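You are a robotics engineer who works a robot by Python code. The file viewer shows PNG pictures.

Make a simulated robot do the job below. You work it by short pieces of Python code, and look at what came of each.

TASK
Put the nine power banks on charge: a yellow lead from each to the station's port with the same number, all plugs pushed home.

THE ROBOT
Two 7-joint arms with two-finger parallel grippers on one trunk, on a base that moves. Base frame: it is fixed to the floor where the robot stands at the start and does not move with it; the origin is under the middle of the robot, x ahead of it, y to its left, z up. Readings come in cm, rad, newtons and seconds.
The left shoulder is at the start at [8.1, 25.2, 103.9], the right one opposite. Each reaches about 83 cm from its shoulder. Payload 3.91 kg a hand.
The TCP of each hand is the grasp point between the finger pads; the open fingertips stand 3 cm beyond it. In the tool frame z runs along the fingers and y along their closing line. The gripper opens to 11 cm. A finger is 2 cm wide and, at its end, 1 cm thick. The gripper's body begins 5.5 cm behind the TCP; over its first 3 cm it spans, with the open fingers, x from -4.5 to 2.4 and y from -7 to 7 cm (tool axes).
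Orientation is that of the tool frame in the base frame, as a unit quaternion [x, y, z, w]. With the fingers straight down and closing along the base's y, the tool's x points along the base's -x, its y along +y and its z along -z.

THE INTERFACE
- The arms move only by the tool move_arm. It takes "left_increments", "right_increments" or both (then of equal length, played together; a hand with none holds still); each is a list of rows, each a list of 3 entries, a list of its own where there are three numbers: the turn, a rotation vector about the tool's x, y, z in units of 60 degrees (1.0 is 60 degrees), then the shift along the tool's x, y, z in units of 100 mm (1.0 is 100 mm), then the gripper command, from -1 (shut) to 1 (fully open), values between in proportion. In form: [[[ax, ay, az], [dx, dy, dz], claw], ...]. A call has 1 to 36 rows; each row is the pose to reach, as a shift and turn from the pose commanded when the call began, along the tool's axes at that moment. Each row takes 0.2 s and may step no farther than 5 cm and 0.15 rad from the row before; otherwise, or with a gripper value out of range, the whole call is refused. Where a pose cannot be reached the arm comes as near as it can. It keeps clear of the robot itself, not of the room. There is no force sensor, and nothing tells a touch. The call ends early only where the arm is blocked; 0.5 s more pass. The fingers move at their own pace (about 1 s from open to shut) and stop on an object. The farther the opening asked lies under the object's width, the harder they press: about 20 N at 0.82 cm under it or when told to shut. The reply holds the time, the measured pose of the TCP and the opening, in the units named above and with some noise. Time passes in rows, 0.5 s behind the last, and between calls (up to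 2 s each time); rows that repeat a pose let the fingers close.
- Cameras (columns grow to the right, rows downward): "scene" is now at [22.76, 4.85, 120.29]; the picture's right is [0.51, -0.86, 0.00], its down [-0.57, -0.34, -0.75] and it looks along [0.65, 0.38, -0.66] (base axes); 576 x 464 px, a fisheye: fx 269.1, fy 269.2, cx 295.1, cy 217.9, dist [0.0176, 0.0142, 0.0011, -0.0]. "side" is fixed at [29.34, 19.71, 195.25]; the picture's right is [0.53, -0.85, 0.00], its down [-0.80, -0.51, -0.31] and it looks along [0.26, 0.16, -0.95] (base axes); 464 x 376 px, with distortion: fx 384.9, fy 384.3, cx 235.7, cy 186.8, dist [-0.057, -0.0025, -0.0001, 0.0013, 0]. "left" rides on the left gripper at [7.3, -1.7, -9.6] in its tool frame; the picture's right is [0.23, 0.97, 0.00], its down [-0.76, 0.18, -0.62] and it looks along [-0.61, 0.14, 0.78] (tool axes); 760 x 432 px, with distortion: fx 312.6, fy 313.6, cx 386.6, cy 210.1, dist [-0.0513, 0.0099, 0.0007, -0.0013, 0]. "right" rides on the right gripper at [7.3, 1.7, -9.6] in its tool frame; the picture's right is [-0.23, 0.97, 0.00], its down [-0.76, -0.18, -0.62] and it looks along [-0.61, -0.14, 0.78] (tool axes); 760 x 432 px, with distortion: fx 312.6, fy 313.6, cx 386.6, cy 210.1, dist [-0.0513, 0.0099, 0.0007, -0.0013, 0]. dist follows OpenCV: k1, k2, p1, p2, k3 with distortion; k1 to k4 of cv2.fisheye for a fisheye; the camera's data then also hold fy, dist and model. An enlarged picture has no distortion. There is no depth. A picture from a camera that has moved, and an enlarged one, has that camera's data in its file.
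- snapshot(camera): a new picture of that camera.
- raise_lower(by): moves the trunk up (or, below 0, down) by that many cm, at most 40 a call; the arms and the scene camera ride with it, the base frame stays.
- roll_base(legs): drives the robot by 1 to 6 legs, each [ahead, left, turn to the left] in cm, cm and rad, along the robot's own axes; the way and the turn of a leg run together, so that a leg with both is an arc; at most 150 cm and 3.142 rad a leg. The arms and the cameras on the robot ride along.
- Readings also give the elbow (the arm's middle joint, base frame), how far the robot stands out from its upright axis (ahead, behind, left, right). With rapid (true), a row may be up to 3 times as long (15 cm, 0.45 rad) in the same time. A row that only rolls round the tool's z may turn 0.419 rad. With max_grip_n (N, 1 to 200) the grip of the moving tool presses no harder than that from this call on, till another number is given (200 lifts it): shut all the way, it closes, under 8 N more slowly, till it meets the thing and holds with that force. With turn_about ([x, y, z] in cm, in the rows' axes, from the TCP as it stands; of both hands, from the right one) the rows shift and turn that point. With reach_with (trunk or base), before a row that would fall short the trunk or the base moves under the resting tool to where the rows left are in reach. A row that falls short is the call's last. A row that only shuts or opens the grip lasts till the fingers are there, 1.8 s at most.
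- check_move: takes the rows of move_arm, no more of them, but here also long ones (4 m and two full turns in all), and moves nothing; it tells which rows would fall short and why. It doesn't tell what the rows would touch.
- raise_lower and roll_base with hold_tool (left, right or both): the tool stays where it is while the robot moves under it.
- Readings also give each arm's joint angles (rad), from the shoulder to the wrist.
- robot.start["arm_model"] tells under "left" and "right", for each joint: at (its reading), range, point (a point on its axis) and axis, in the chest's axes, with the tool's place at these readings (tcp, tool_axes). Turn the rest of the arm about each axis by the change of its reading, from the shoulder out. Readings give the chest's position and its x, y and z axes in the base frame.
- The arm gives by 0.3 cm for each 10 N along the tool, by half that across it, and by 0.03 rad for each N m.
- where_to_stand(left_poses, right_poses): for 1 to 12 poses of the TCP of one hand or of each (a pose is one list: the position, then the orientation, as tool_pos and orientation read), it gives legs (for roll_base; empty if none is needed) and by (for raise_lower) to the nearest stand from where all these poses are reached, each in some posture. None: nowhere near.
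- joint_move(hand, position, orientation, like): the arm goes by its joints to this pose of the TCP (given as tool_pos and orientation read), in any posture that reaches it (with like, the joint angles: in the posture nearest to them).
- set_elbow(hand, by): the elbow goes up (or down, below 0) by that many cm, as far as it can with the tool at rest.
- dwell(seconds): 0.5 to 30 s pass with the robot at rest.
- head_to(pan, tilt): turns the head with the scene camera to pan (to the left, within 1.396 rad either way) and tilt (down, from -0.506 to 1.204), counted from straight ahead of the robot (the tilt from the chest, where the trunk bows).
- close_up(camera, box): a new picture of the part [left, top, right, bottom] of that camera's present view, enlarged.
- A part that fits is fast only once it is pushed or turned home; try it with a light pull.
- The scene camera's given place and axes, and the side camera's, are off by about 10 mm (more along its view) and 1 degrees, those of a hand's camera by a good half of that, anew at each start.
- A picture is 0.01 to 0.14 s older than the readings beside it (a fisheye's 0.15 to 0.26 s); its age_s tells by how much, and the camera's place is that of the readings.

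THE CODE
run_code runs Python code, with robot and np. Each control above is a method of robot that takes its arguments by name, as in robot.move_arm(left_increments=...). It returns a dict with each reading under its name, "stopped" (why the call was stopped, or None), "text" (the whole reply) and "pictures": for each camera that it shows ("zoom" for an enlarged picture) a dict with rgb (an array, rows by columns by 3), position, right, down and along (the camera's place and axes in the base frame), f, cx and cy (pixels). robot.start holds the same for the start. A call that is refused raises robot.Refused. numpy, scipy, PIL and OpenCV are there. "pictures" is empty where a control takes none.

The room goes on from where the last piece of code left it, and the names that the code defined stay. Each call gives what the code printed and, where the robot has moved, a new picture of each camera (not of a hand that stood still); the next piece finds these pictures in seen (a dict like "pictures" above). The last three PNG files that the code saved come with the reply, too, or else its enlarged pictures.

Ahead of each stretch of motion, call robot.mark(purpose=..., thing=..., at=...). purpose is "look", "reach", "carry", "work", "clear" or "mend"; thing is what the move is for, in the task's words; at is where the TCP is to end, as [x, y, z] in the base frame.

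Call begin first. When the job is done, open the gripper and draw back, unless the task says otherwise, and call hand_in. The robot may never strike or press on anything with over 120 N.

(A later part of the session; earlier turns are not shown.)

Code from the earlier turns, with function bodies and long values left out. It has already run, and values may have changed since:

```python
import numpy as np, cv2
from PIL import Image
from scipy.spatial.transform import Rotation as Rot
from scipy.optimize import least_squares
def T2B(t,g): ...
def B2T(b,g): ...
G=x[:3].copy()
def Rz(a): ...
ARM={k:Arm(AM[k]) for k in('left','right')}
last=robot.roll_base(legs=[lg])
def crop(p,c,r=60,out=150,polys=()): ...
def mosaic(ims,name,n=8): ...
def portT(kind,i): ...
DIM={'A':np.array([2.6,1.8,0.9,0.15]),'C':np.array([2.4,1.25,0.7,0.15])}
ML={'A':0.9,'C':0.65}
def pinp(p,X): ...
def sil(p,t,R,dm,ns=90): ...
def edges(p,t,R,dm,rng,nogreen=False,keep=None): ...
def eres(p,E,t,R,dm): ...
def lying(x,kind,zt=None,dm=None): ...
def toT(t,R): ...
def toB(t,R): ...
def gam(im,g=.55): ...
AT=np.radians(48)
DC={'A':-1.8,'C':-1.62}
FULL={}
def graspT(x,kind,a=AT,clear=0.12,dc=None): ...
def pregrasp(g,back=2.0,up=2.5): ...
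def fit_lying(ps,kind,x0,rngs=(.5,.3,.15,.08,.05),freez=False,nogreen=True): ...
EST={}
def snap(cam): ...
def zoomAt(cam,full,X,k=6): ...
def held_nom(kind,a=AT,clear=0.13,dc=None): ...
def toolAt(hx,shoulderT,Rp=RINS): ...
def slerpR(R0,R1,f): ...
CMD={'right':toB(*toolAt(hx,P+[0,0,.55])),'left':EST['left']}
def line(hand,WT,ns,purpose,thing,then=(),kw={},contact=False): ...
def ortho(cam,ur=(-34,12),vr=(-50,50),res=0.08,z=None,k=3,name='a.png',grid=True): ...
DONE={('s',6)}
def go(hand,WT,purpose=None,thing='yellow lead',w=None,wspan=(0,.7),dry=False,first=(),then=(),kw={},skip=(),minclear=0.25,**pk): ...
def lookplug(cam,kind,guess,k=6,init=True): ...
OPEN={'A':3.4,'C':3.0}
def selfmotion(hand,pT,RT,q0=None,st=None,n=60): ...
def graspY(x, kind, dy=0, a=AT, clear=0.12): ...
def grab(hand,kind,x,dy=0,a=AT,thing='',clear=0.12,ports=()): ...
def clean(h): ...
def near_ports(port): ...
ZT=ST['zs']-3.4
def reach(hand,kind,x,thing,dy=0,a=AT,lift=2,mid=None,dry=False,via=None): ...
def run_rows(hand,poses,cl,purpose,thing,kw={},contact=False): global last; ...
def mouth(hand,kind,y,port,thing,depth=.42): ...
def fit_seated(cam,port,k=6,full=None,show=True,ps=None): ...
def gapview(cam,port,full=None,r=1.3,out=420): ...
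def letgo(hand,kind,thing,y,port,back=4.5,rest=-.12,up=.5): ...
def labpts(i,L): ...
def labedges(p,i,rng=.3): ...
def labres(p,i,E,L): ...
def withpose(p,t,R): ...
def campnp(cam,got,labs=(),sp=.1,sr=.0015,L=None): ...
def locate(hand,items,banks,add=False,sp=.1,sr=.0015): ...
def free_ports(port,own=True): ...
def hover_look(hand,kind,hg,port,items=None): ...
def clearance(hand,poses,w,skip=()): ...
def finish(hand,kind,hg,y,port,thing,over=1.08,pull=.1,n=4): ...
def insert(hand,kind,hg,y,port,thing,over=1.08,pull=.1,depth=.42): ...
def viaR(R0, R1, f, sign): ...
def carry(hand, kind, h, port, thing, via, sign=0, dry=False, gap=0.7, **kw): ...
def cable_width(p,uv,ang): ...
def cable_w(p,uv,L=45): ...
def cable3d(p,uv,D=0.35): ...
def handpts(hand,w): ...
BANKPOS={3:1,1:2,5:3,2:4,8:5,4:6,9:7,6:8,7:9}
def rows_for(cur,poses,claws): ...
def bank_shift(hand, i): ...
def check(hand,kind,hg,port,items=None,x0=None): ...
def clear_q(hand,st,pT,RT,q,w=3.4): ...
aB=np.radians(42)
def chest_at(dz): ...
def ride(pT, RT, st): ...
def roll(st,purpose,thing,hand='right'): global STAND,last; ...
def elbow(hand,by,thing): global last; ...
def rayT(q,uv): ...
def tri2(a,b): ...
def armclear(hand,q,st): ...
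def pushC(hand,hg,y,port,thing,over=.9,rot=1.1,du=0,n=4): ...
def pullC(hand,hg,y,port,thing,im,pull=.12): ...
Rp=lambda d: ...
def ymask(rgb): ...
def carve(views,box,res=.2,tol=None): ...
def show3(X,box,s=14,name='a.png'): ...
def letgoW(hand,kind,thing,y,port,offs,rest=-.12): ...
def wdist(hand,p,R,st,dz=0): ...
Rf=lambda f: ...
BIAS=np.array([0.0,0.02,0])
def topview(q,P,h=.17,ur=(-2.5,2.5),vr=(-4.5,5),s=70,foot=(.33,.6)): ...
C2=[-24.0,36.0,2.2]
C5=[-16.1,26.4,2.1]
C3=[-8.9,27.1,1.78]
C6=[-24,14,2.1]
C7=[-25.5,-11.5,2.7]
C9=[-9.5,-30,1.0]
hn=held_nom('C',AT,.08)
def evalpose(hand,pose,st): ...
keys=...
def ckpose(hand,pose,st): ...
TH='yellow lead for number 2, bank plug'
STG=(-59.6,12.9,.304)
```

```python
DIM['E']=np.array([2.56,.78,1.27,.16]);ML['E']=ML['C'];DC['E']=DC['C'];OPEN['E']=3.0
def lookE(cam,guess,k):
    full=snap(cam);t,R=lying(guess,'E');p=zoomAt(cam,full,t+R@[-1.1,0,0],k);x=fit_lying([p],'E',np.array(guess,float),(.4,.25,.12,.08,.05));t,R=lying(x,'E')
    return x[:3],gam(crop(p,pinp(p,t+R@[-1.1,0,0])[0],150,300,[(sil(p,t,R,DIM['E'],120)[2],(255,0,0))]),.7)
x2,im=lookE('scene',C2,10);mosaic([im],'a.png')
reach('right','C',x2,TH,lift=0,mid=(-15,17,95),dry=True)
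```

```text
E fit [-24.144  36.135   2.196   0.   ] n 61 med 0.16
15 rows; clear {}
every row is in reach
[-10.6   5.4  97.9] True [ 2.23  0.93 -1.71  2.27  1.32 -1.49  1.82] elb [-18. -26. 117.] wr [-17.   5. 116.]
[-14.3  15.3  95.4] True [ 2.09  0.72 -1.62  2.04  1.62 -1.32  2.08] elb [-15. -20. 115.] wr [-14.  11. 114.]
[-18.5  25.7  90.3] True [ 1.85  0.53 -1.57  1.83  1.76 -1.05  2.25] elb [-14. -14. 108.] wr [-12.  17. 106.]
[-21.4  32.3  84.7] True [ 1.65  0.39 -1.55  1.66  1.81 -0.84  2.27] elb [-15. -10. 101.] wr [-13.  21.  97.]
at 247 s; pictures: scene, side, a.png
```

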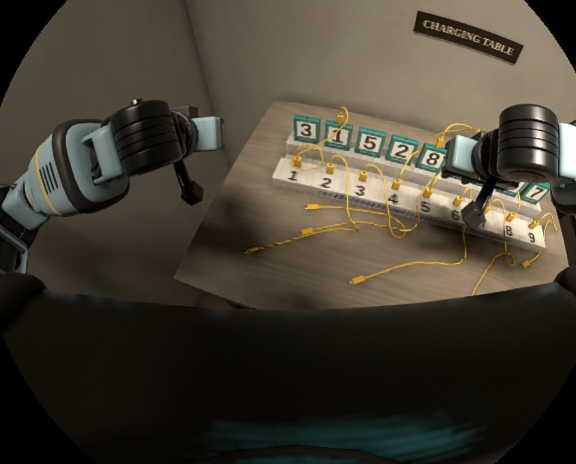

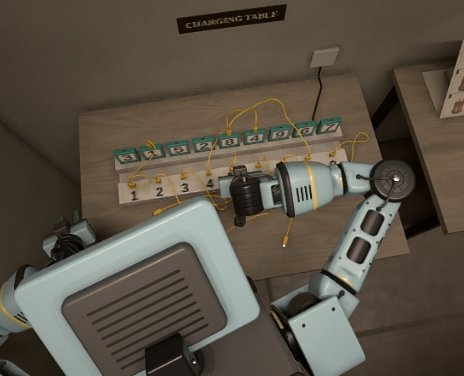

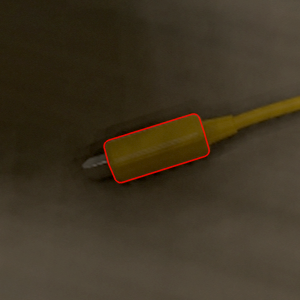

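```python
reach('right','C',x2,TH,lift=0,mid=(-15,17,95))
xe,im=lookE('right',x2,4.5);mosaic([im],'a.png');print(xe)
```

```text
15 rows; clear {}
t=249.9 stop=None right tcp [-21.21  32.25  84.42] w 3.02 q [ 1.64  0.39 -1.54  1.66  1.8  -0.84  2.27] elb [-15.3  -9.8 100.9] chz 114.42
   err [ 0.09 -0.08 -0.27] [-0.1   0.06 -0.15]
E fit [-24.065  36.176   2.203  -0.   ] n 69 med 0.29
[-24.07  36.18   2.2 ]
at 250 s; pictures: scene, right, side, a.png
```

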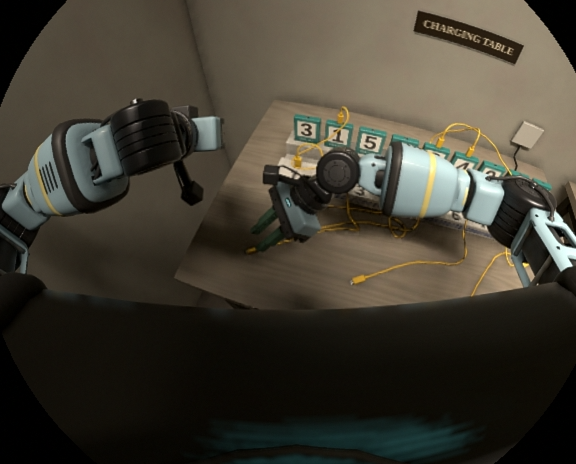

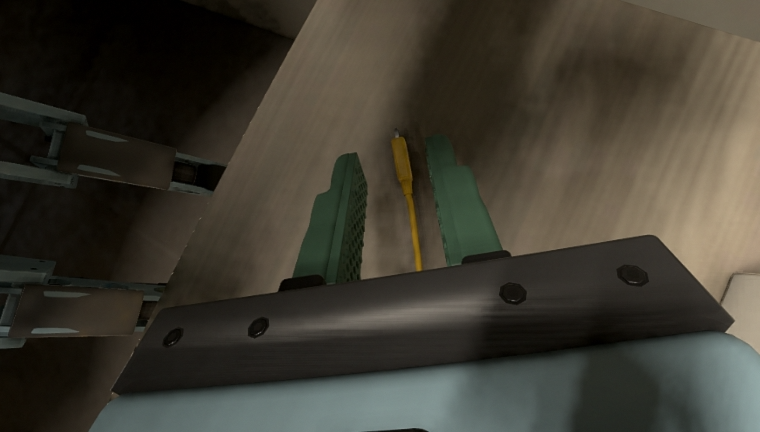

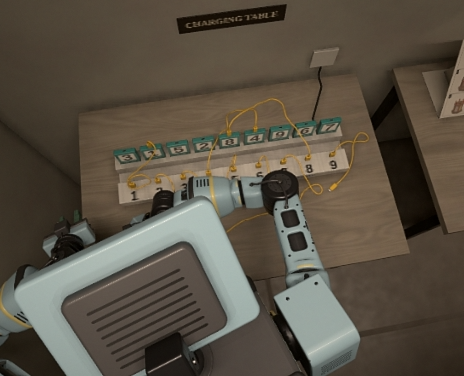

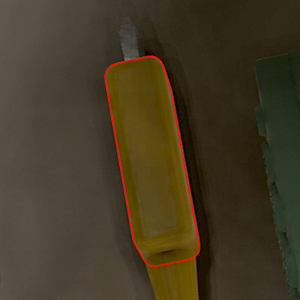

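```python
nL=np.array([-np.sin(xe[2]),np.cos(xe[2]),0]);p0,R0=graspT(xe,'C',AT,.85,dc=-1.45)
CMD['right']=EST['right']
line('right',[(p0+.45*nL+[0,0,.7],R0),(p0+.6*nL,R0),(p0+2.0*nL,R0),(p0+1.0*nL+[0,0,.5],R0)],[2,2,3,2],'work',TH)
x,im=lookplug('right','C',[xe[0]+.93*nL[0],xe[1]+.93*nL[1],xe[2]],k=4,init=False);print(x,(x[:2]-xe[:2])@nL[:2]);mosaic([im],'a.png')
```

```text
t=252.1 stop=None right tcp [-23.14  33.12  82.26] w 3.02 q [ 1.6   0.36 -1.57  1.65  1.74 -0.81  2.28] elb [-16.   -8.7  99.7] chz 114.42
   err [-0.1   0.02  0.18] [-0.04  0.07 -0.  ]
C fit [-24.922  35.571   2.293   0.   ] n 41 med 0.26
[-24.92  35.57   2.29] 1.049105106877388
at 252 s; pictures: scene, right, side, a.png
```

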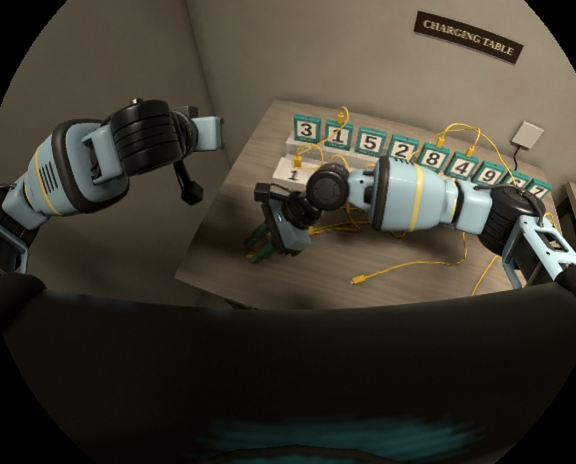

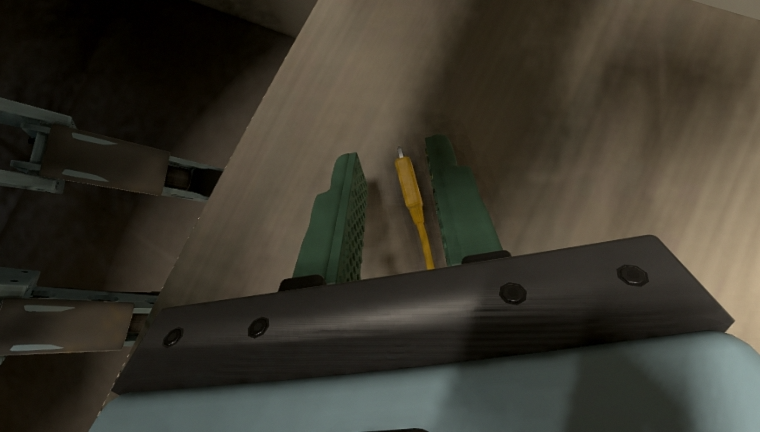

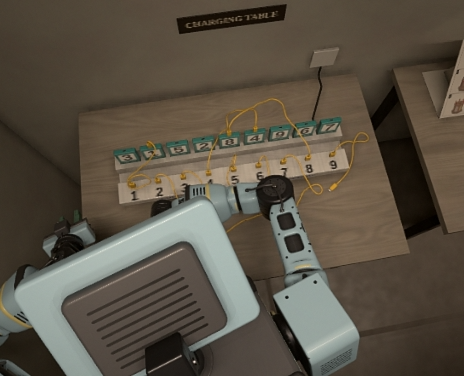

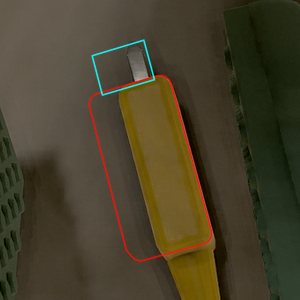

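```python
xe,im=lookE('right',[x[0]-.3*nL[0],x[1]-.3*nL[1],2.29],4)
nL=np.array([-np.sin(xe[2]),np.cos(xe[2]),0]);p0,R0=graspT(xe,'C',AT,0,dc=-1.65);CMD['right']=EST['right']
o=lambda dx,z:(p0+(1.51-.35+dx)*nL+[0,0,z],R0)
line('right',[o(-.35,.5),o(-.25,.13),o(.7,1.0),o(1.25,1.15),o(.2,1.5)],[2,2,3,2,2],'mend',TH)
x,im2=lookplug('right','C',[xe[0]+1.0*nL[0],xe[1]+1.0*nL[1],xe[2]],k=4,init=False);print(x,(x[:2]-xe[:2])@nL[:2]);mosaic([im,im2],'a.png')
```

```text
E fit [-24.623  35.605   2.291   0.   ] n 75 med 0.2
t=254.6 stop=None right tcp [-23.49  32.28  82.08] w 3.02 q [ 1.59  0.36 -1.56  1.63  1.82 -0.87  2.15] elb [-16.   -8.7  99.7] chz 114.47
   err [ 0.05  0.04 -0.04] [0.23 0.05 0.37]
C fit [-25.351  34.825   2.35    0.   ] n 68 med 0.13
[-25.35  34.83   2.35] 1.061606570068444
at 255 s; pictures: scene, right, side, a.png
```

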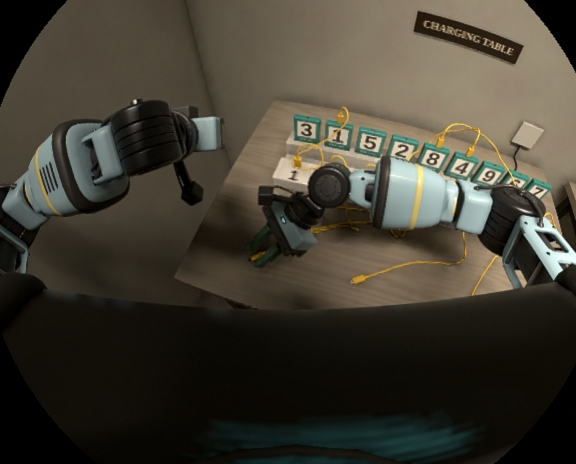

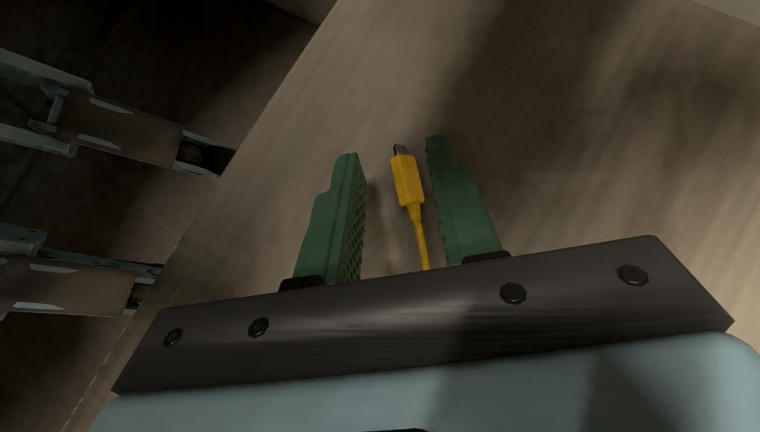

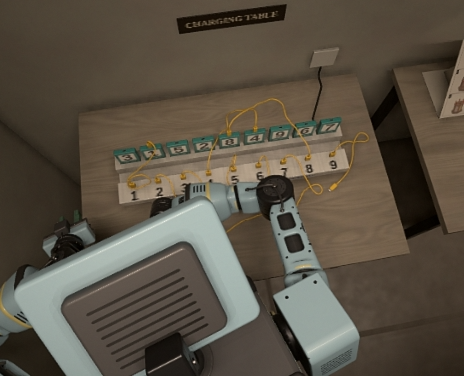

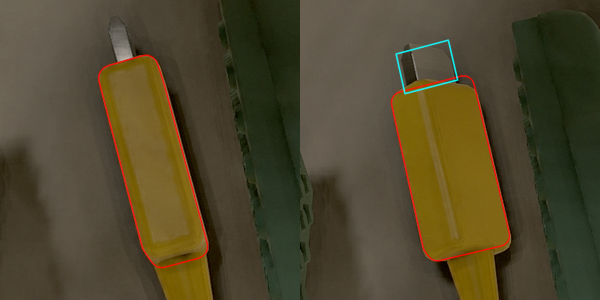

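```python
def rolled(x):
    dm=DIM['C'];r=dm[3];h=(dm[1]/2-r)*abs(np.sin(x[3]))+(dm[2]/2-r)*abs(np.cos(x[3]))+r
    return T2B([x[0],x[1],ZT+h+x[4]],G)[0],Rz(G[2]+x[2])@Rot.from_rotvec([x[3],0,0]).as_matrix()
def lookR(cams,guess,rolls):
    ps=[];t,R=lying(guess,'C')
    for cam,k in cams:ps.append(zoomAt(cam,snap(cam),t+R@[-1.1,0,0],k))
    res=[]
    for r0 in rolls:
        x=np.r_[guess[:3],r0,0.]
        for rng in(.3,.2,.12,.08,.05):
            Es=[edges(p,*rolled(x),DIM['C'],rng,True) for p in ps[:1]]
            f=lambda x:np.concatenate([eres(p,E,*rolled(x),DIM['C']) for p,E in zip(ps,Es)]+[[x[4]/.01]]);so=least_squares(f,x,loss='cauchy' if rng<.2 else 'soft_l1',x_scale='jac');x=so.x
        res.append((np.mean(np.minimum(np.abs(so.fun),3)),x));print(np.round(x,2),round(np.degrees(x[3])),len(so.fun),res[-1][0].round(2))
    x=min(res,key=lambda r:r[0])[1];t,R=rolled(x)
    return x,[gam(crop(p,pinp(p,t+R@[-1.1,0,0])[0],150,400,[(sil(p,t,R,DIM['C'],120)[2],(255,0,0))]),.55) for p in ps]
xr,ims=lookR([('right',4),('scene',14)],x,[-.9,-.5,0,.5,.9]);mosaic(ims,'a.png')
```

```text
[-25.33  34.79   2.35  -0.84   0.  ] -48 63 0.34
[-25.33  34.79   2.35  -0.84   0.  ] -48 63 0.33
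[-25.35  34.82   2.35  -0.01   0.  ] -1 70 0.46
[-25.35  34.8    2.35   0.1   -0.  ] 6 68 0.43
[-25.27  34.76   2.35   0.94   0.  ] 54 79 0.3
at 255 s; pictures: a.png
```

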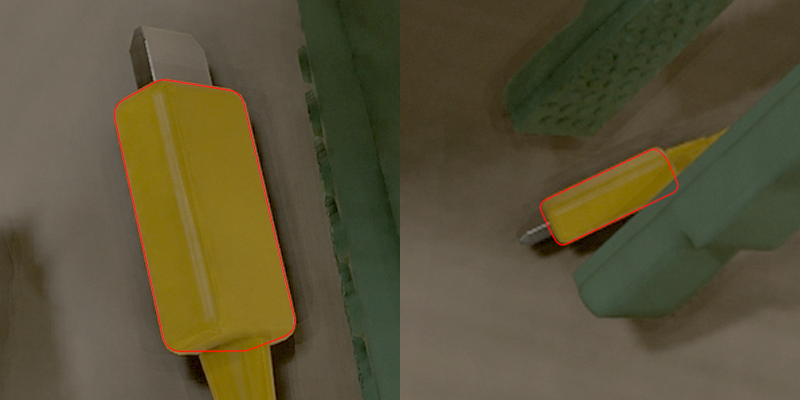

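```python
nL=np.array([-np.sin(xr[2]),np.cos(xr[2]),0]);p0,R0=graspT(xr,'C',AT,0,dc=-1.5);CMD['right']=EST['right']
o=lambda dx,z:(p0+dx*nL+[0,0,z],R0)
print((toT(*EST['right'])[0]-p0)@nL,(toT(*EST['right'])[0]-p0)[2])
line('right',[o(.9,1.8),o(1.85,1.55),o(2.35,1.15),o(2.85,.7),o(2.6,1.1),o(.65,1.4)],[1,2,2,2,1,3],'mend',TH)
xr2,ims=lookR([('right',4),('scene',14)],[xr[0]+.55*nL[0],xr[1]+.55*nL[1],xr[2]],[0,.5,.9]);mosaic(ims,'a.png')
```

```text
0.44567716640685845 1.4639628910939848
t=257.2 stop=None right tcp [-23.55  32.19  82.12] w 3.02 q [ 1.58  0.34 -1.54  1.6   1.85 -0.93  2.09] elb [-16.3  -8.1  99.5] chz 114.47
   err [-0.02 -0.02  0.01] [ 0.06  0.16 -0.08]
[-25.53  33.98   2.41  -0.03  -0.  ] -2 54 0.33
[-25.39  33.88   2.41   0.93   0.  ] 53 61 0.36
[-25.58  34.05   2.41   0.93  -0.  ] 53 50 0.31
at 257 s; pictures: scene, side, a.png
```

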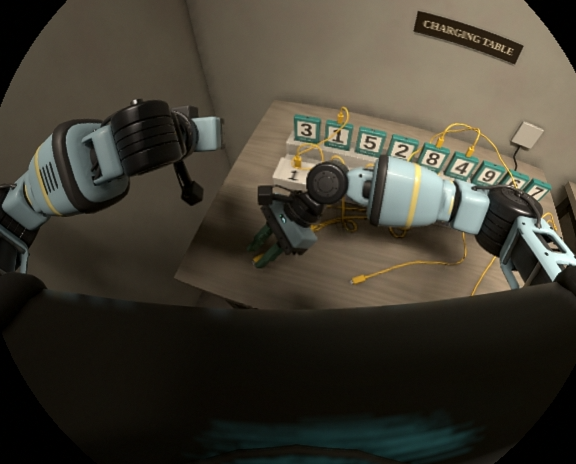

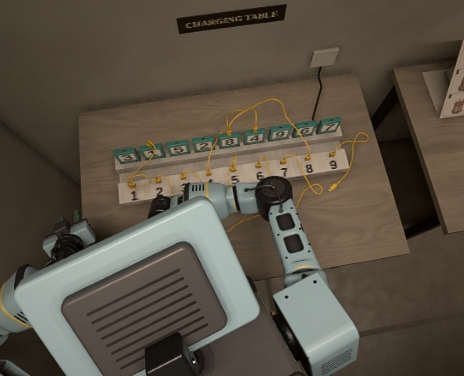

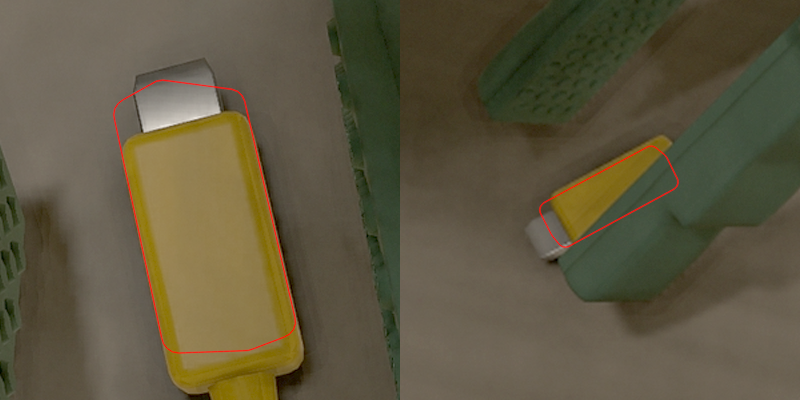

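```python
x,im=lookplug('right','C',[-25.45,33.92,2.41],k=4,init=False);Image.fromarray(im).save('b.png')
CMD['right']=EST['right']
g=graspY(x,'C',0,AT,.08);print(g[0],toT(*EST['right'])[0])
hg,HP=grab('right','C',x,0,AT,thing=TH,clear=.08)
```

```text
C fit [-25.381  33.841   2.404   0.   ] n 80 med 0.4
[-22.97  31.65  80.81] [-23.6   32.11  82.14]
4 rows; clear {}
t=258.7 stop=None right tcp [-22.85  31.83  80.75] w 1.21 q [ 1.56  0.33 -1.53  1.54  1.88 -0.98  1.98] elb [-16.5  -7.7  98.4] chz 114.48
   err [0.03 0.12 0.  ] [-0.07 -0.07  0.03]
C held [ 0.43 -0.01  4.01 48.01  0.06  0.04] sd [0.01 0.   0.03 0.23] slip [0.   0.01 0.08] n 40 med 0.36
height over table 0.08 tilt -0.1
at 259 s; pictures: scene, right, side, b.png, a.png
```

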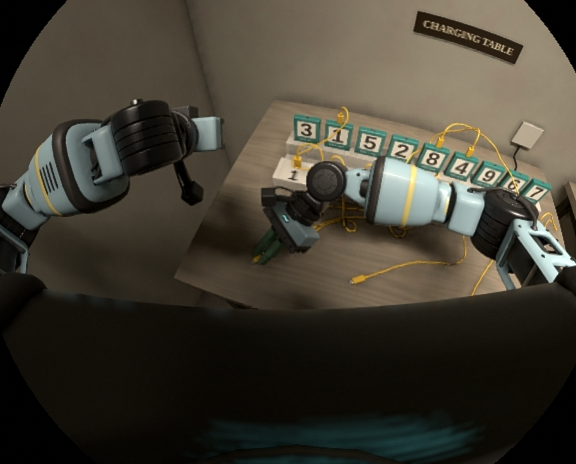

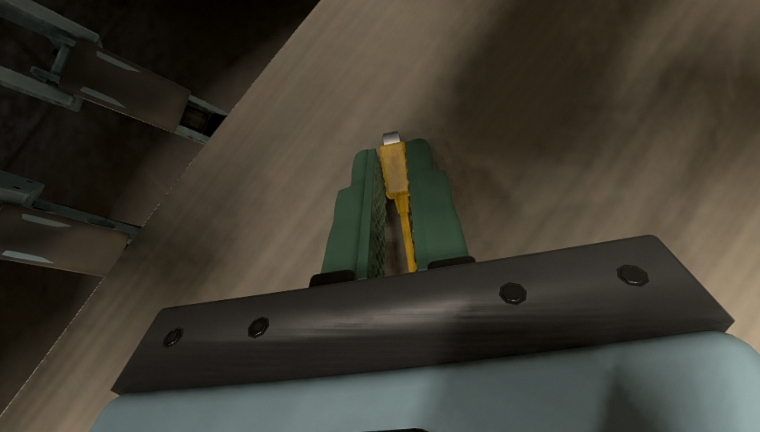

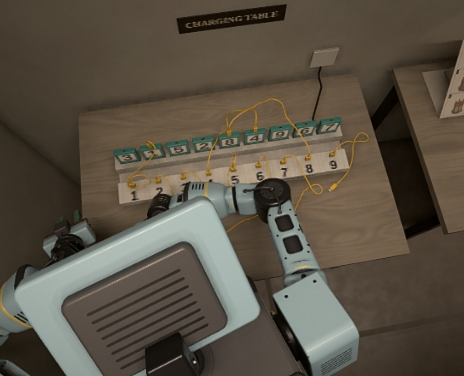

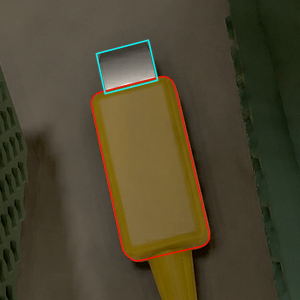

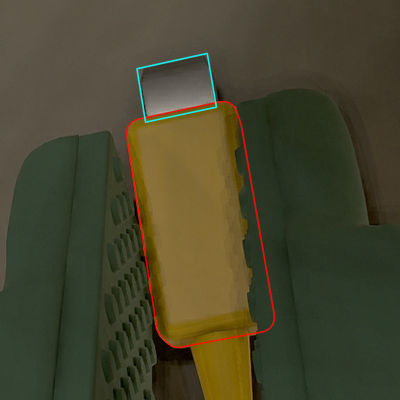

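```python
port=('b',BANKPOS[2])
via=[((-22,30,86.5),0.02),((-17,19,96),.3),((-8,7.5,99.5),.72),((.5,5.5,99),.95)]
carry('right','C',hg,port,TH,via)
y,got=hover_look('right','C',hg,port);print(bank_shift('right',port[1]))
```

```text
19 rows; clear {'hand-banks': 3.0}
t=263.0 stop=None right tcp [ 6.2   7.99 95.1 ] w 1.2 q [ 2.12  0.76 -1.79  1.85  0.83 -1.31  1.55] elb [-15.4 -21.2 114.7] chz 114.15
   err [ 0.08 -0.12  0.37] [-0.01 -0.01  0.03]
loc ['b3', 'b4', 'b7'] [(2, 5), (3, 19), (4, 16), (5, 36), (6, 36)] d [-0.04  0.12 -0.06] [-0.02 -0.   -0.04] med 0.27 p90 0.86
C held [ 0.41 -0.01  4.02 48.54  0.07 -0.09] sd [0.01 0.   0.02 0.77] slip [-0.  0. -0.] n 40 med 0.21
shoulder-port [0.06 0.01 1.66] tip [0.06 0.01 1.01] dir [ 0.52 -0.09] twist 0.1
[ 0.05 -0.02 -0.02]
at 263 s; pictures: scene, right, side, a.png
```

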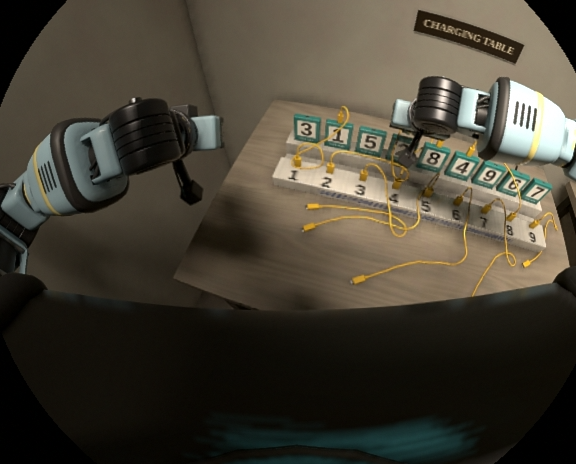

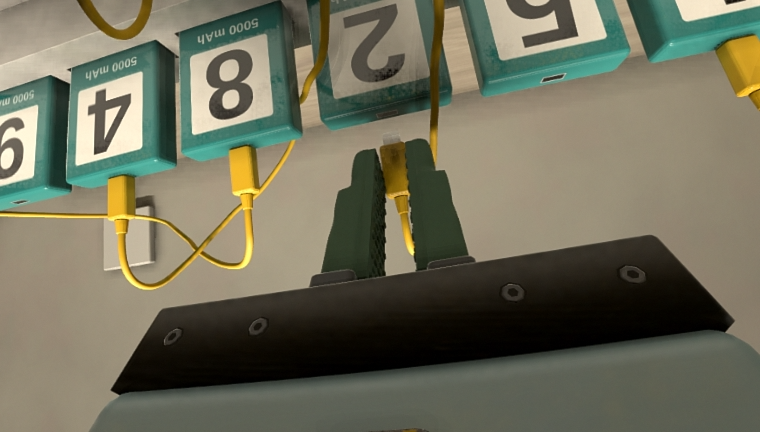

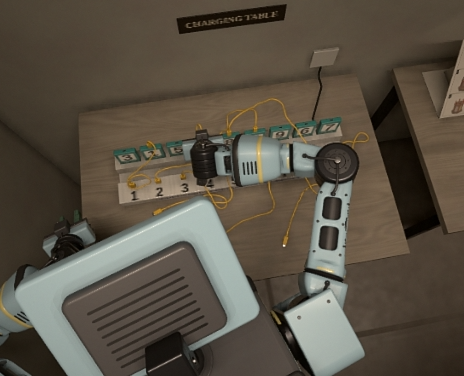

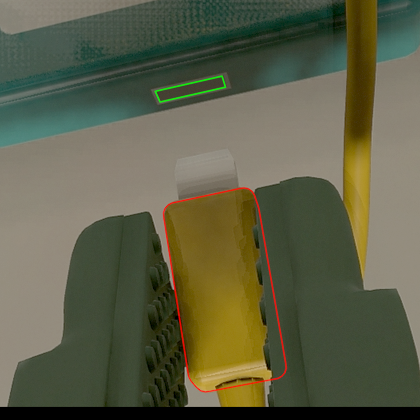

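```python
def insertC(hand,hg,y,port,thing):
    global BIAS
    BIAS=np.array([0.0,0.02,0]);mouth(hand,'C',y,port,thing,.32);y2,d=check(hand,'C',hg,port);a0=np.array(Image.open('a.png'))
    tip=d[2]-ML['C']
    if tip>-.04 or abs(d[0]-.02)>.1 or abs(d[1]-.02)>.08: print('STOP at mouth');return False
    y4,d4,im=pushC(hand,hg,y,port,thing);a1=np.array(Image.open('a.png'))[:,:400]
    if d4[2]>.06: print('NOT HOME');return False
    y3,d=pullC(hand,hg,y,port,thing,im,pull=.08);mosaic([a0,a1],'b.png')
    if d[2]>d4[2]+.04: print('CAME OUT?');return False
    DONE.add(port);return True
print(insertC('right',hg,y,port,TH))
```

```text
t=264.2 stop=None right tcp [ 6.15  7.94 93.73] w 1.2 q [ 2.1   0.75 -1.81  1.83  0.81 -1.29  1.57] elb [-15.1 -20.9 114.4] chz 114.43
   err [-0.05 -0.02  0.1 ] [-0.21 -0.53 -0.15]
loc ['b3', 'b7'] [(3, 24)] d [-0.02  0.08 -0.  ] [-0.02  0.04 -0.05] med 0.21 p90 1.13
bank shift [-0.06 -0.02 -0.03]
C held [ 0.41 -0.01  4.02 48.74  0.   -0.07] sd [0.02 0.   0.02 1.02] slip [ 0.  0. -0.] n 40 med 0.33
shoulder-port [0.02 0.09 0.47] tip [ 0.02  0.09 -0.18] dir [ 0.66 -0.2 ]
t=265.3 stop=None right tcp [ 6.02  7.99 93.23] w 1.2 q [ 2.08  0.75 -1.81  1.83  0.79 -1.28  1.58] elb [-15.3 -20.7 114. ] chz 114.39
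   err [-0.09 -0.04  0.84] [ 0.15 -1.73 -0.29]
loc ['b3', 'b7'] [(3, 25)] d [0.04 0.06 0.02] [-0.07 -0.05 -0.06] med 0.16 p90 0.72
bank shift [-0.03 -0.01 -0.04]
C held [ 0.24 -0.04  4.16 55.84  0.83  0.48] sd [0.01 0.   0.02 0.69] slip [ 0.01  0.01 -0.01] n 41 med 0.45
shoulder-port [0.24 0.01 0.03] tip [ 0.33  0.   -0.61] dir [ 7.89 -0.81]
t=266.1 stop=None right tcp [ 6.01  8.15 93.29] w 1.2 q [ 2.09  0.75 -1.8   1.83  0.81 -1.29  1.57] elb [-15.2 -20.8 114.2] chz 114.42
   err [-0.07  0.06 -0.09] [-0.16  0.08 -0.22]
loc ['b3', 'b7'] [(3, 27)] d [-0.01  0.01  0.01] [-0.02  0.04 -0.02] med 0.18 p90 0.93
bank shift [-0.11  0.03 -0.01]
C held [ 0.26 -0.04  4.15 55.11  0.79  0.58] sd [0.01 0.   0.02 0.74] slip [ 0.01  0.01 -0.01] n 41 med 0.71
shoulder-port [0.22 0.01 0.02] tip [ 0.3  -0.   -0.63] dir [ 6.42 -0.96]
True
at 266 s; pictures: scene, right, side, a.png, b.png
```

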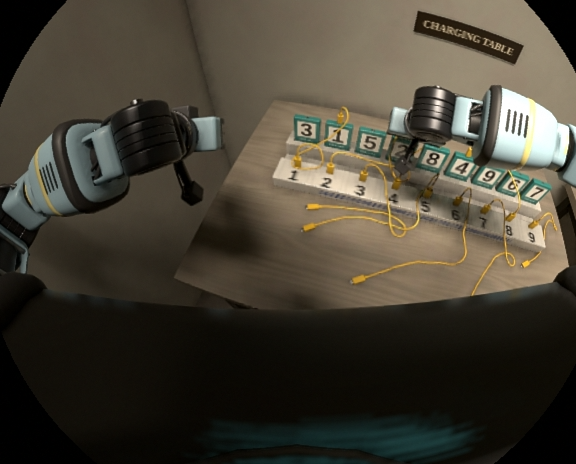

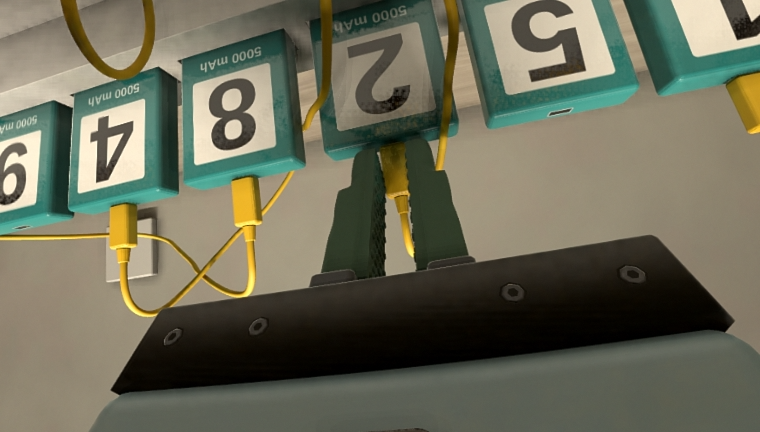

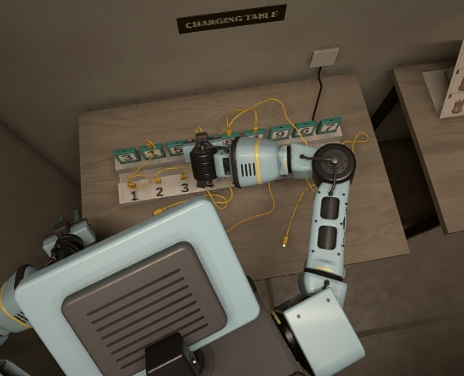

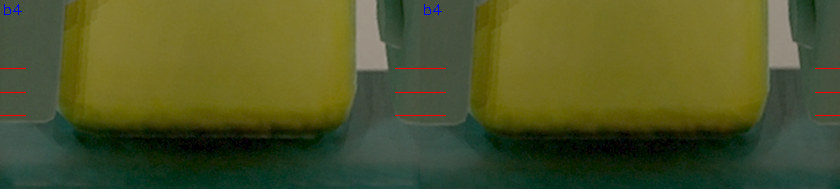

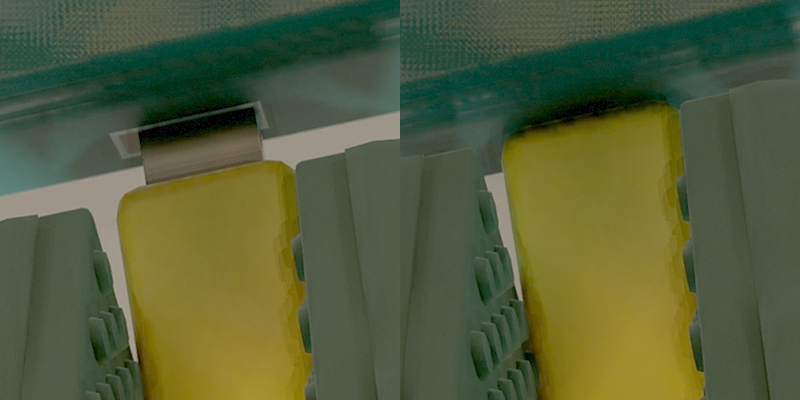

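```python
OPEN['C']=2.6
e=letgo('right','C',TH,y,port,back=7,rest=-.2,up=1.0);OPEN['C']=3.0
locate('right',[('b',i) for i in(1,3,7)],[2,3,5,6]);print([bank_shift('right',i) for i in (3,4,5)])
q=zoomAt('right',FULL['right'],T2B(portT(*port)+[0,0,1],G),4.5);Image.fromarray(gam(q['rgb'],.7)).save('b.png')
mosaic([gapview('right',('b',i),r=.9) for i in(2,4,5,6)],'c.png')
i1=ortho('scene',(-30,12),(-10,40),0.06,k=4,name='a.png')
```

```text
t=268.2 stop=None right tcp [ 1.48  8.07 99.41] w 2.61 q [ 2.19  0.8  -1.75  2.02  0.9  -1.45  1.61] elb [-16.  -22.1 116.6] chz 114.55
   err [-0.04  0.02  0.01] [-0.01 -0.33 -0.2 ]
loc ['b3', 'b7'] [(2, 8), (3, 20), (5, 36), (6, 36)] d [-0.04  0.06 -0.06] [ 0.   -0.03 -0.12] med 0.19 p90 0.72
[array([ 0.08,  0.01, -0.05]), array([ 0.02,  0.04, -0.03]), array([ 0.02, -0.02, -0.  ])]
at 268 s; pictures: scene, right, side, b.png, c.png, a.png
```

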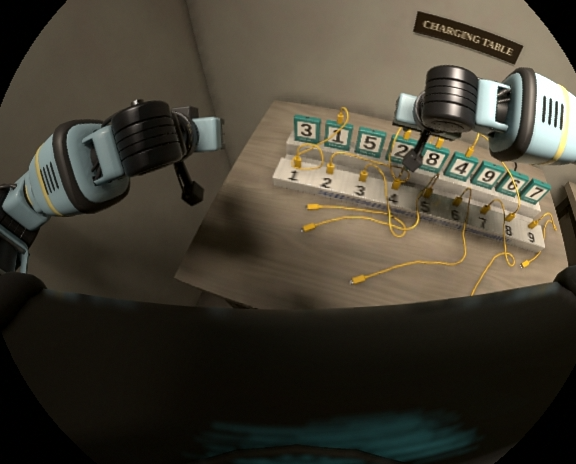

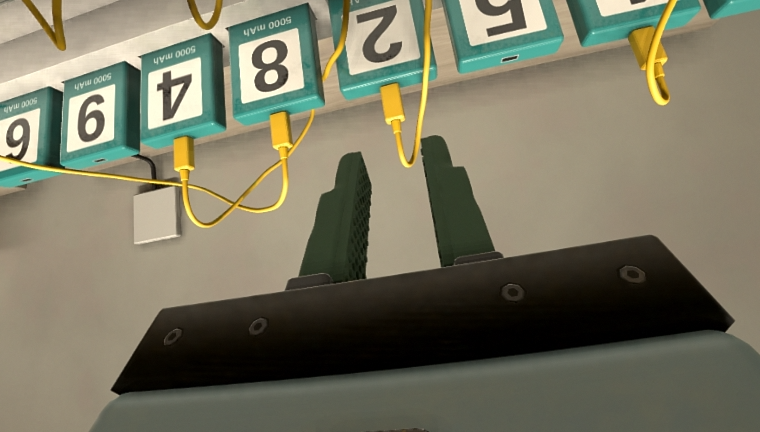

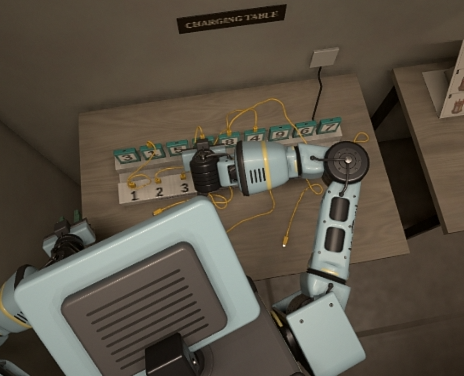

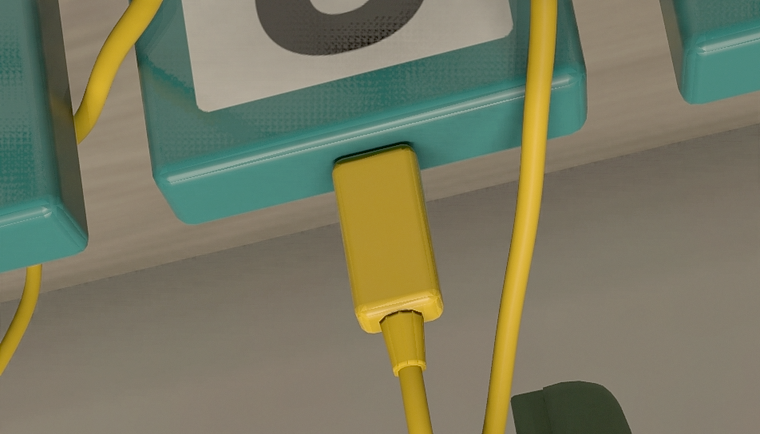

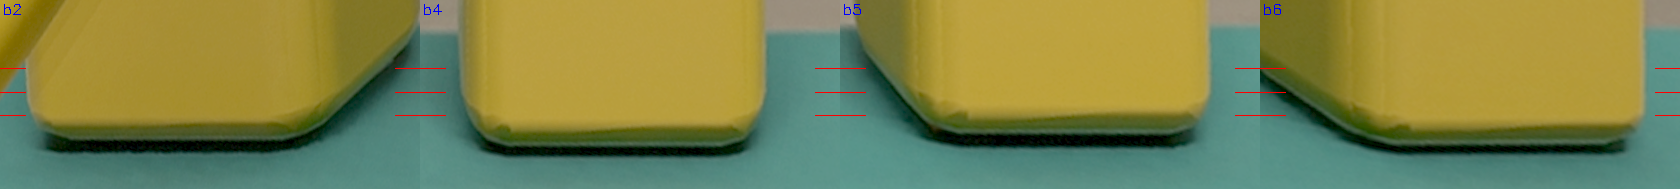

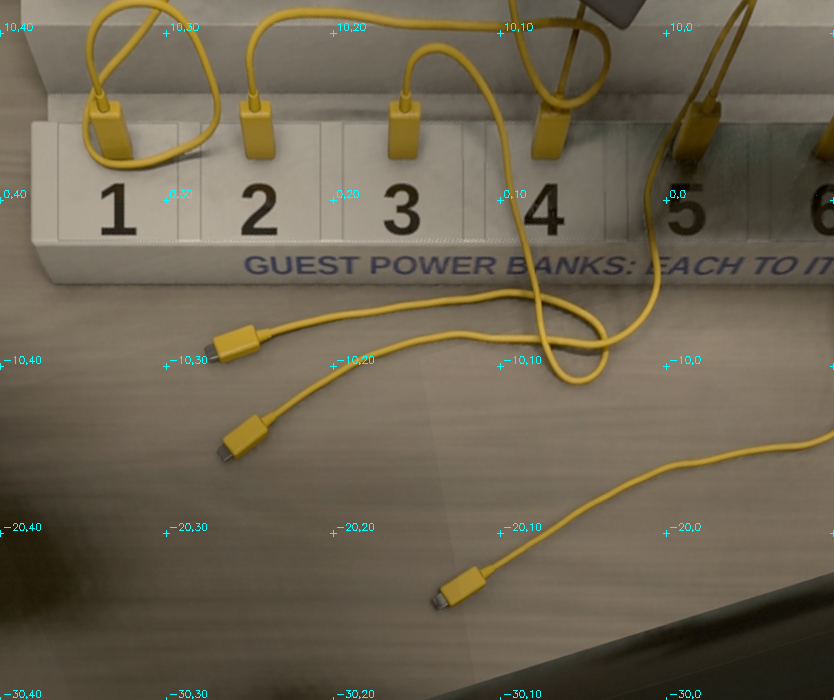

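```python
TH='yellow lead for number 3, bank plug'
x3,im=lookplug('scene','C',[-8.9,26.9,1.85],k=10,init=False);x5,im2=lookplug('scene','C',[-15.1,26.3,2.25],k=10,init=False);mosaic([im,im2],'a.png')
for dy,a in((0,AT),(-.12,AT),(-.12,aB)):
    g=graspY(x3,'C',dy,a,.08);H=handpts('right',3.0);X=H[:,:3]@g[1].T+g[0];m=X[:,2]-H[:,3]<89;k=np.argmax(np.where(m,X[:,0]+H[:,3],-99));print(dy,a,X[k],H[k,3])
    print(clearance('right',[toB(*pregrasp(g)),toB(*g)],3.0,('table',)))
reach('right','C',x3,TH,dy=-.12,a=AT,mid=(-6,15,97),dry=True)
```

```text
C fit [-9.168 26.997  1.9   -0.   ] n 81 med 0.2
C fit [-15.074  26.23    2.226  -0.   ] n 81 med 0.17
0 0.8377580409572782 [-3.54 10.55 93.52] 5.2
{'hand-station': -0.2, 'hand-s2': 1.0, 'hand-s4': 3.9, 'hand-s3': 0.7}
-0.12 0.8377580409572782 [-5.36 10.05 93.52] 5.2
{'hand-station': -0.0, 'hand-s2': 1.8, 'hand-s3': 0.9}
-0.12 0.7330382858376184 [-1.1  18.88 84.77] 0.0
{'hand-station': 0.1, 'hand-s2': 1.7, 'hand-s3': 1.7}
17 rows; clear {'hand-station': 1.8, 'hand-s3': 1.9}
every row is in reach
[ 1.2  8.4 99.3] True [ 2.18  0.79 -1.73  2.01  0.94 -1.45  1.63] elb [-16. -22. 117.] wr [-11.   8. 114.]
[-2.4 11.6 98.2] True [ 2.11  0.74 -1.6   1.92  1.27 -1.44  1.89] elb [-15. -21. 115.] wr [ -9.  10. 116.]
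[-5.8 15.1 96.5] True [ 1.99  0.74 -1.48  1.86  1.52 -1.32  2.16] elb [-15. -21. 113.] wr [ -7.   9. 115.]
[-7.1 19.  90.7] True [ 1.76  0.74 -1.42  1.76  1.66 -1.03  2.34] elb [-16. -21. 107.] wr [ -5.   8. 106.]
[-8.  22.4 84.7] True [ 1.56  0.68 -1.39  1.65  1.75 -0.79  2.36] elb [-17. -20. 101.] wr [-5.  9. 97.]
at 268 s; pictures: scene, side, a.png
```

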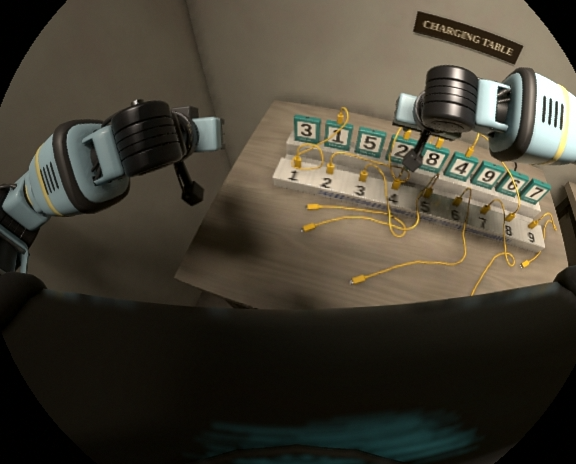

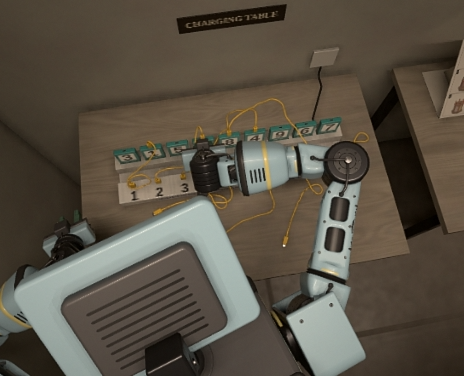

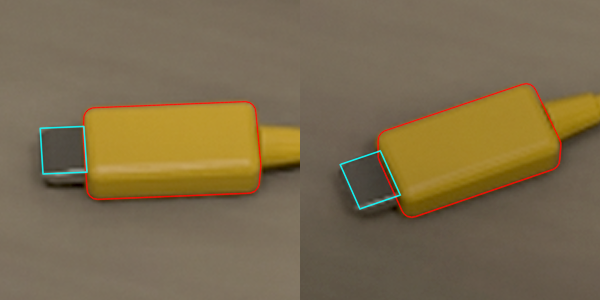

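```python
a3=np.radians(41);dy3=-.25;OPEN['C']=2.3
g=graspY(x3,'C',dy3,a3,.08);print(clearance('right',[toB(*pregrasp(g)),toB(*g)],2.3,('table',)))
reach('right','C',x3,TH,dy=dy3,a=a3,mid=(-6.5,15,97))
x,im=lookplug('right','C',x3,k=4.5,init=False);mosaic([im],'a.png')
go('right',[graspY(x,'C',dy3,a3,.08)],'reach',TH,dry=True,skip=('table',))
```

```text
{'hand-station': 0.7, 'hand-s2': 2.3, 'hand-s3': 1.9}
17 rows; clear {'hand-station': 2.3, 'hand-s3': 3.1}
t=272.1 stop=None right tcp [-8.46 23.09 84.64] w 2.4 q [ 1.61  0.67 -1.43  1.74  1.46 -0.82  2.75] elb [-16.3 -18.8 102.4] chz 114.55
   err [ 0.04  0.16 -0.33] [-0.24 -0.58 -0.05]
C fit [-9.135 27.072  1.903  0.   ] n 79 med 0.4
3 rows; clear {'hand-station': 0.7, 'hand-s2': 2.3, 'hand-s3': 1.9}
every row is in reach
[-8.5 24.3 81. ] True [ 1.55  0.61 -1.45  1.65  1.45 -0.77  2.7 ] elb [-17. -17. 100.] wr [-7. 12. 95.]
at 272 s; pictures: scene, right, side, a.png
```

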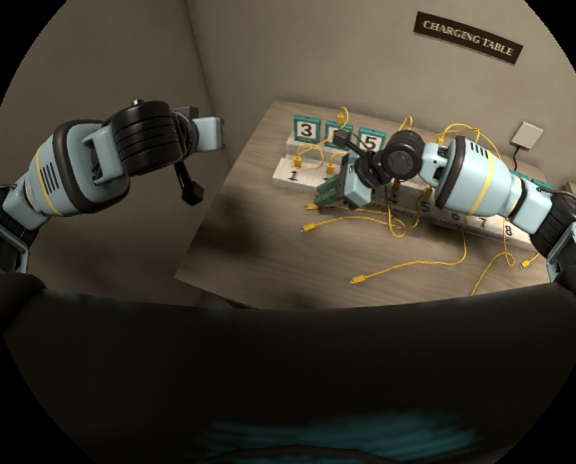

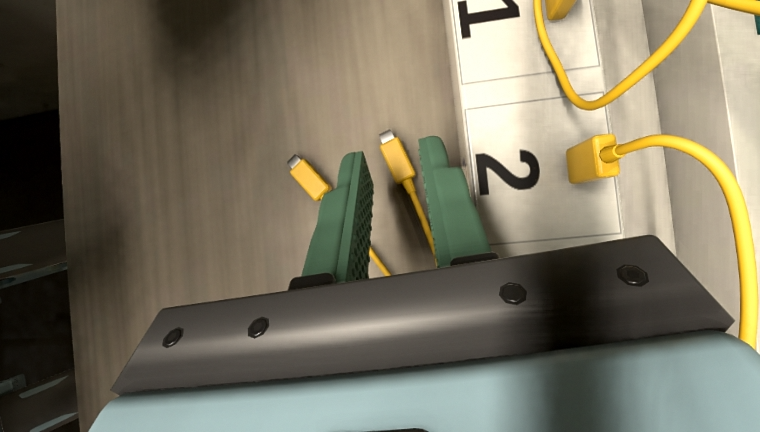

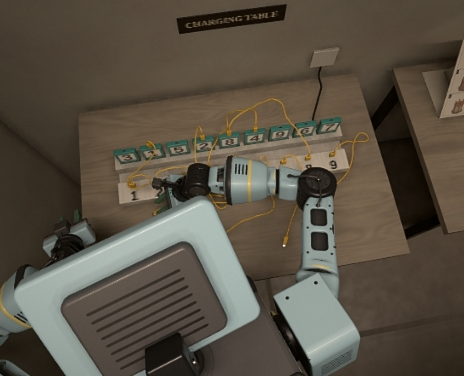

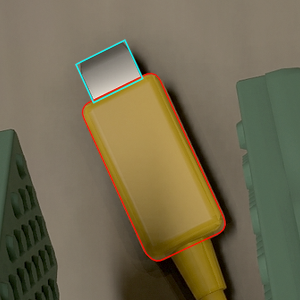

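```python
hg,HP=grab('right','C',x,dy3,a3,thing=TH,clear=.12);OPEN['C']=3.0
port=('b',BANKPOS[3]);print(held_nom('C',a3,.12),toolAt(clean(hg),portT(*port)+[0,0,1.35])[0])
via=[((-8.8,24,86.5),0.02),((-7,25,94),.3),((-2,28,98.5),.72),((2.5,30.5,99),.95)]
carry('right','C',hg,port,TH,via,dry=True)
```

```text
6 rows; clear {'hand-station': 0.7, 'hand-s2': 2.3, 'hand-s3': 1.8}
t=274.0 stop=None right tcp [-8.63 24.31 80.81] w 1.22 q [ 1.54  0.61 -1.44  1.66  1.44 -0.78  2.71] elb [-17.2 -17.2 100.2] chz 114.55
   err [-0.07  0.   -0.09] [ 0.16 -0.01 -0.15]
C held [ 0.48 -0.    3.99 41.07 -1.3   0.18] sd [0.02 0.01 0.04 0.23] slip [ 0.07  0.04 -0.05] n 40 med 0.47
height over table -0.11 tilt 0.1
[0.46 0.   3.91 0.72 0.   0.  ] [ 5.82 32.07 94.43]
20 rows; clear {'hand-station': 1.1, 'hand-banks': 2.9, 'hand-s2': 3.1, 'hand-s3': 2.4}
every row is in reach
[-8.  24.5 89.9] True [ 1.78  0.58 -1.45  1.74  1.43 -1.05  2.7 ] elb [-14. -15. 106.] wr [ -8.  15. 106.]
[-5.8 25.7 95. ] True [ 2.    0.42 -1.54  1.66  1.37 -1.31  2.46] elb [-13. -10. 113.] wr [ -9.  21. 113.]
[-2.8 27.5 97.7] True [ 2.14  0.26 -1.66  1.55  1.24 -1.43  2.16] elb [-13.  -5. 117.] wr [-11.  26. 115.]
[ 1.7 30.  98.8] True [ 2.21  0.12 -1.83  1.4   1.04 -1.41  1.85] elb [-15.  -0. 118.] wr [-11.  30. 113.]
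[ 5.8 32.1 94.4] True [ 2.13  0.01 -1.94  1.2   0.9  -1.27  1.72] elb [-15.   3. 116.] wr [ -9.  32. 107.]
at 274 s; pictures: scene, right, side, a.png
```

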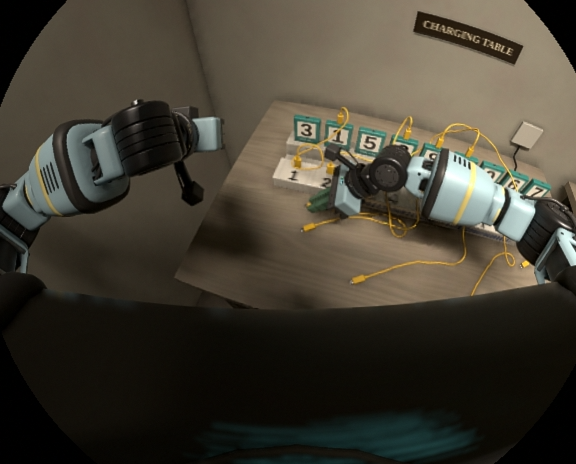

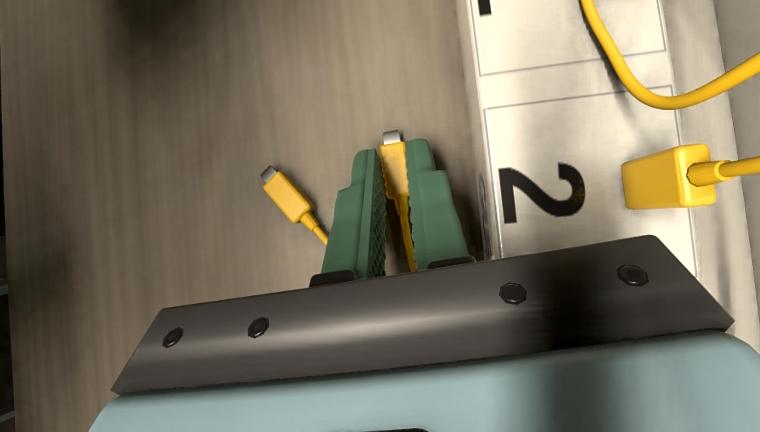

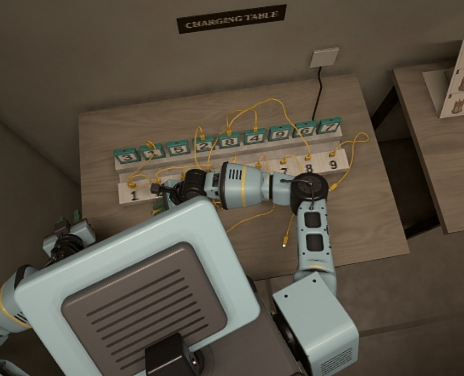

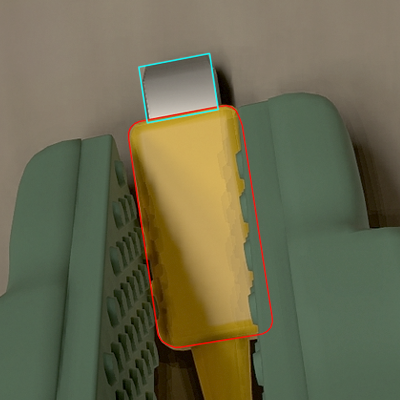

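```python
carry('right','C',hg,port,TH,via)
y,got=hover_look('right','C',hg,port);print(bank_shift('right',port[1]))
i1=ortho('scene',(-24,12),(-6,40),0.07,k=4,name='b.png')
```

```text
20 rows; clear {'hand-station': 1.1, 'hand-banks': 2.9, 'hand-s2': 3.1, 'hand-s3': 2.4}
t=278.5 stop=None right tcp [ 5.7  32.01 94.25] w 1.22 q [ 2.13  0.01 -1.94  1.2   0.9  -1.27  1.72] elb [-15.3   3.3 115.4] chz 114.6
   err [-0.1  -0.04 -0.2 ] [0.15 0.11 0.16]
loc ['b1', 'b3'] [(1, 20), (2, 33), (3, 32)] d [-0.08  0.1  -0.06] [0.01 0.08 0.21] med 0.57 p90 1.56
C held [ 0.47  0.    4.   41.73 -1.1   0.13] sd [0.02 0.01 0.03 0.97] slip [ 0.   -0.01  0.01] n 40 med 0.36
shoulder-port [-0.16  0.09  1.11] tip [-0.16  0.11  0.46] dir [0.51 1.3 ] twist 0.2
[-0.05 -0.01  0.01]
at 279 s; pictures: scene, right, side, a.png, b.png
```

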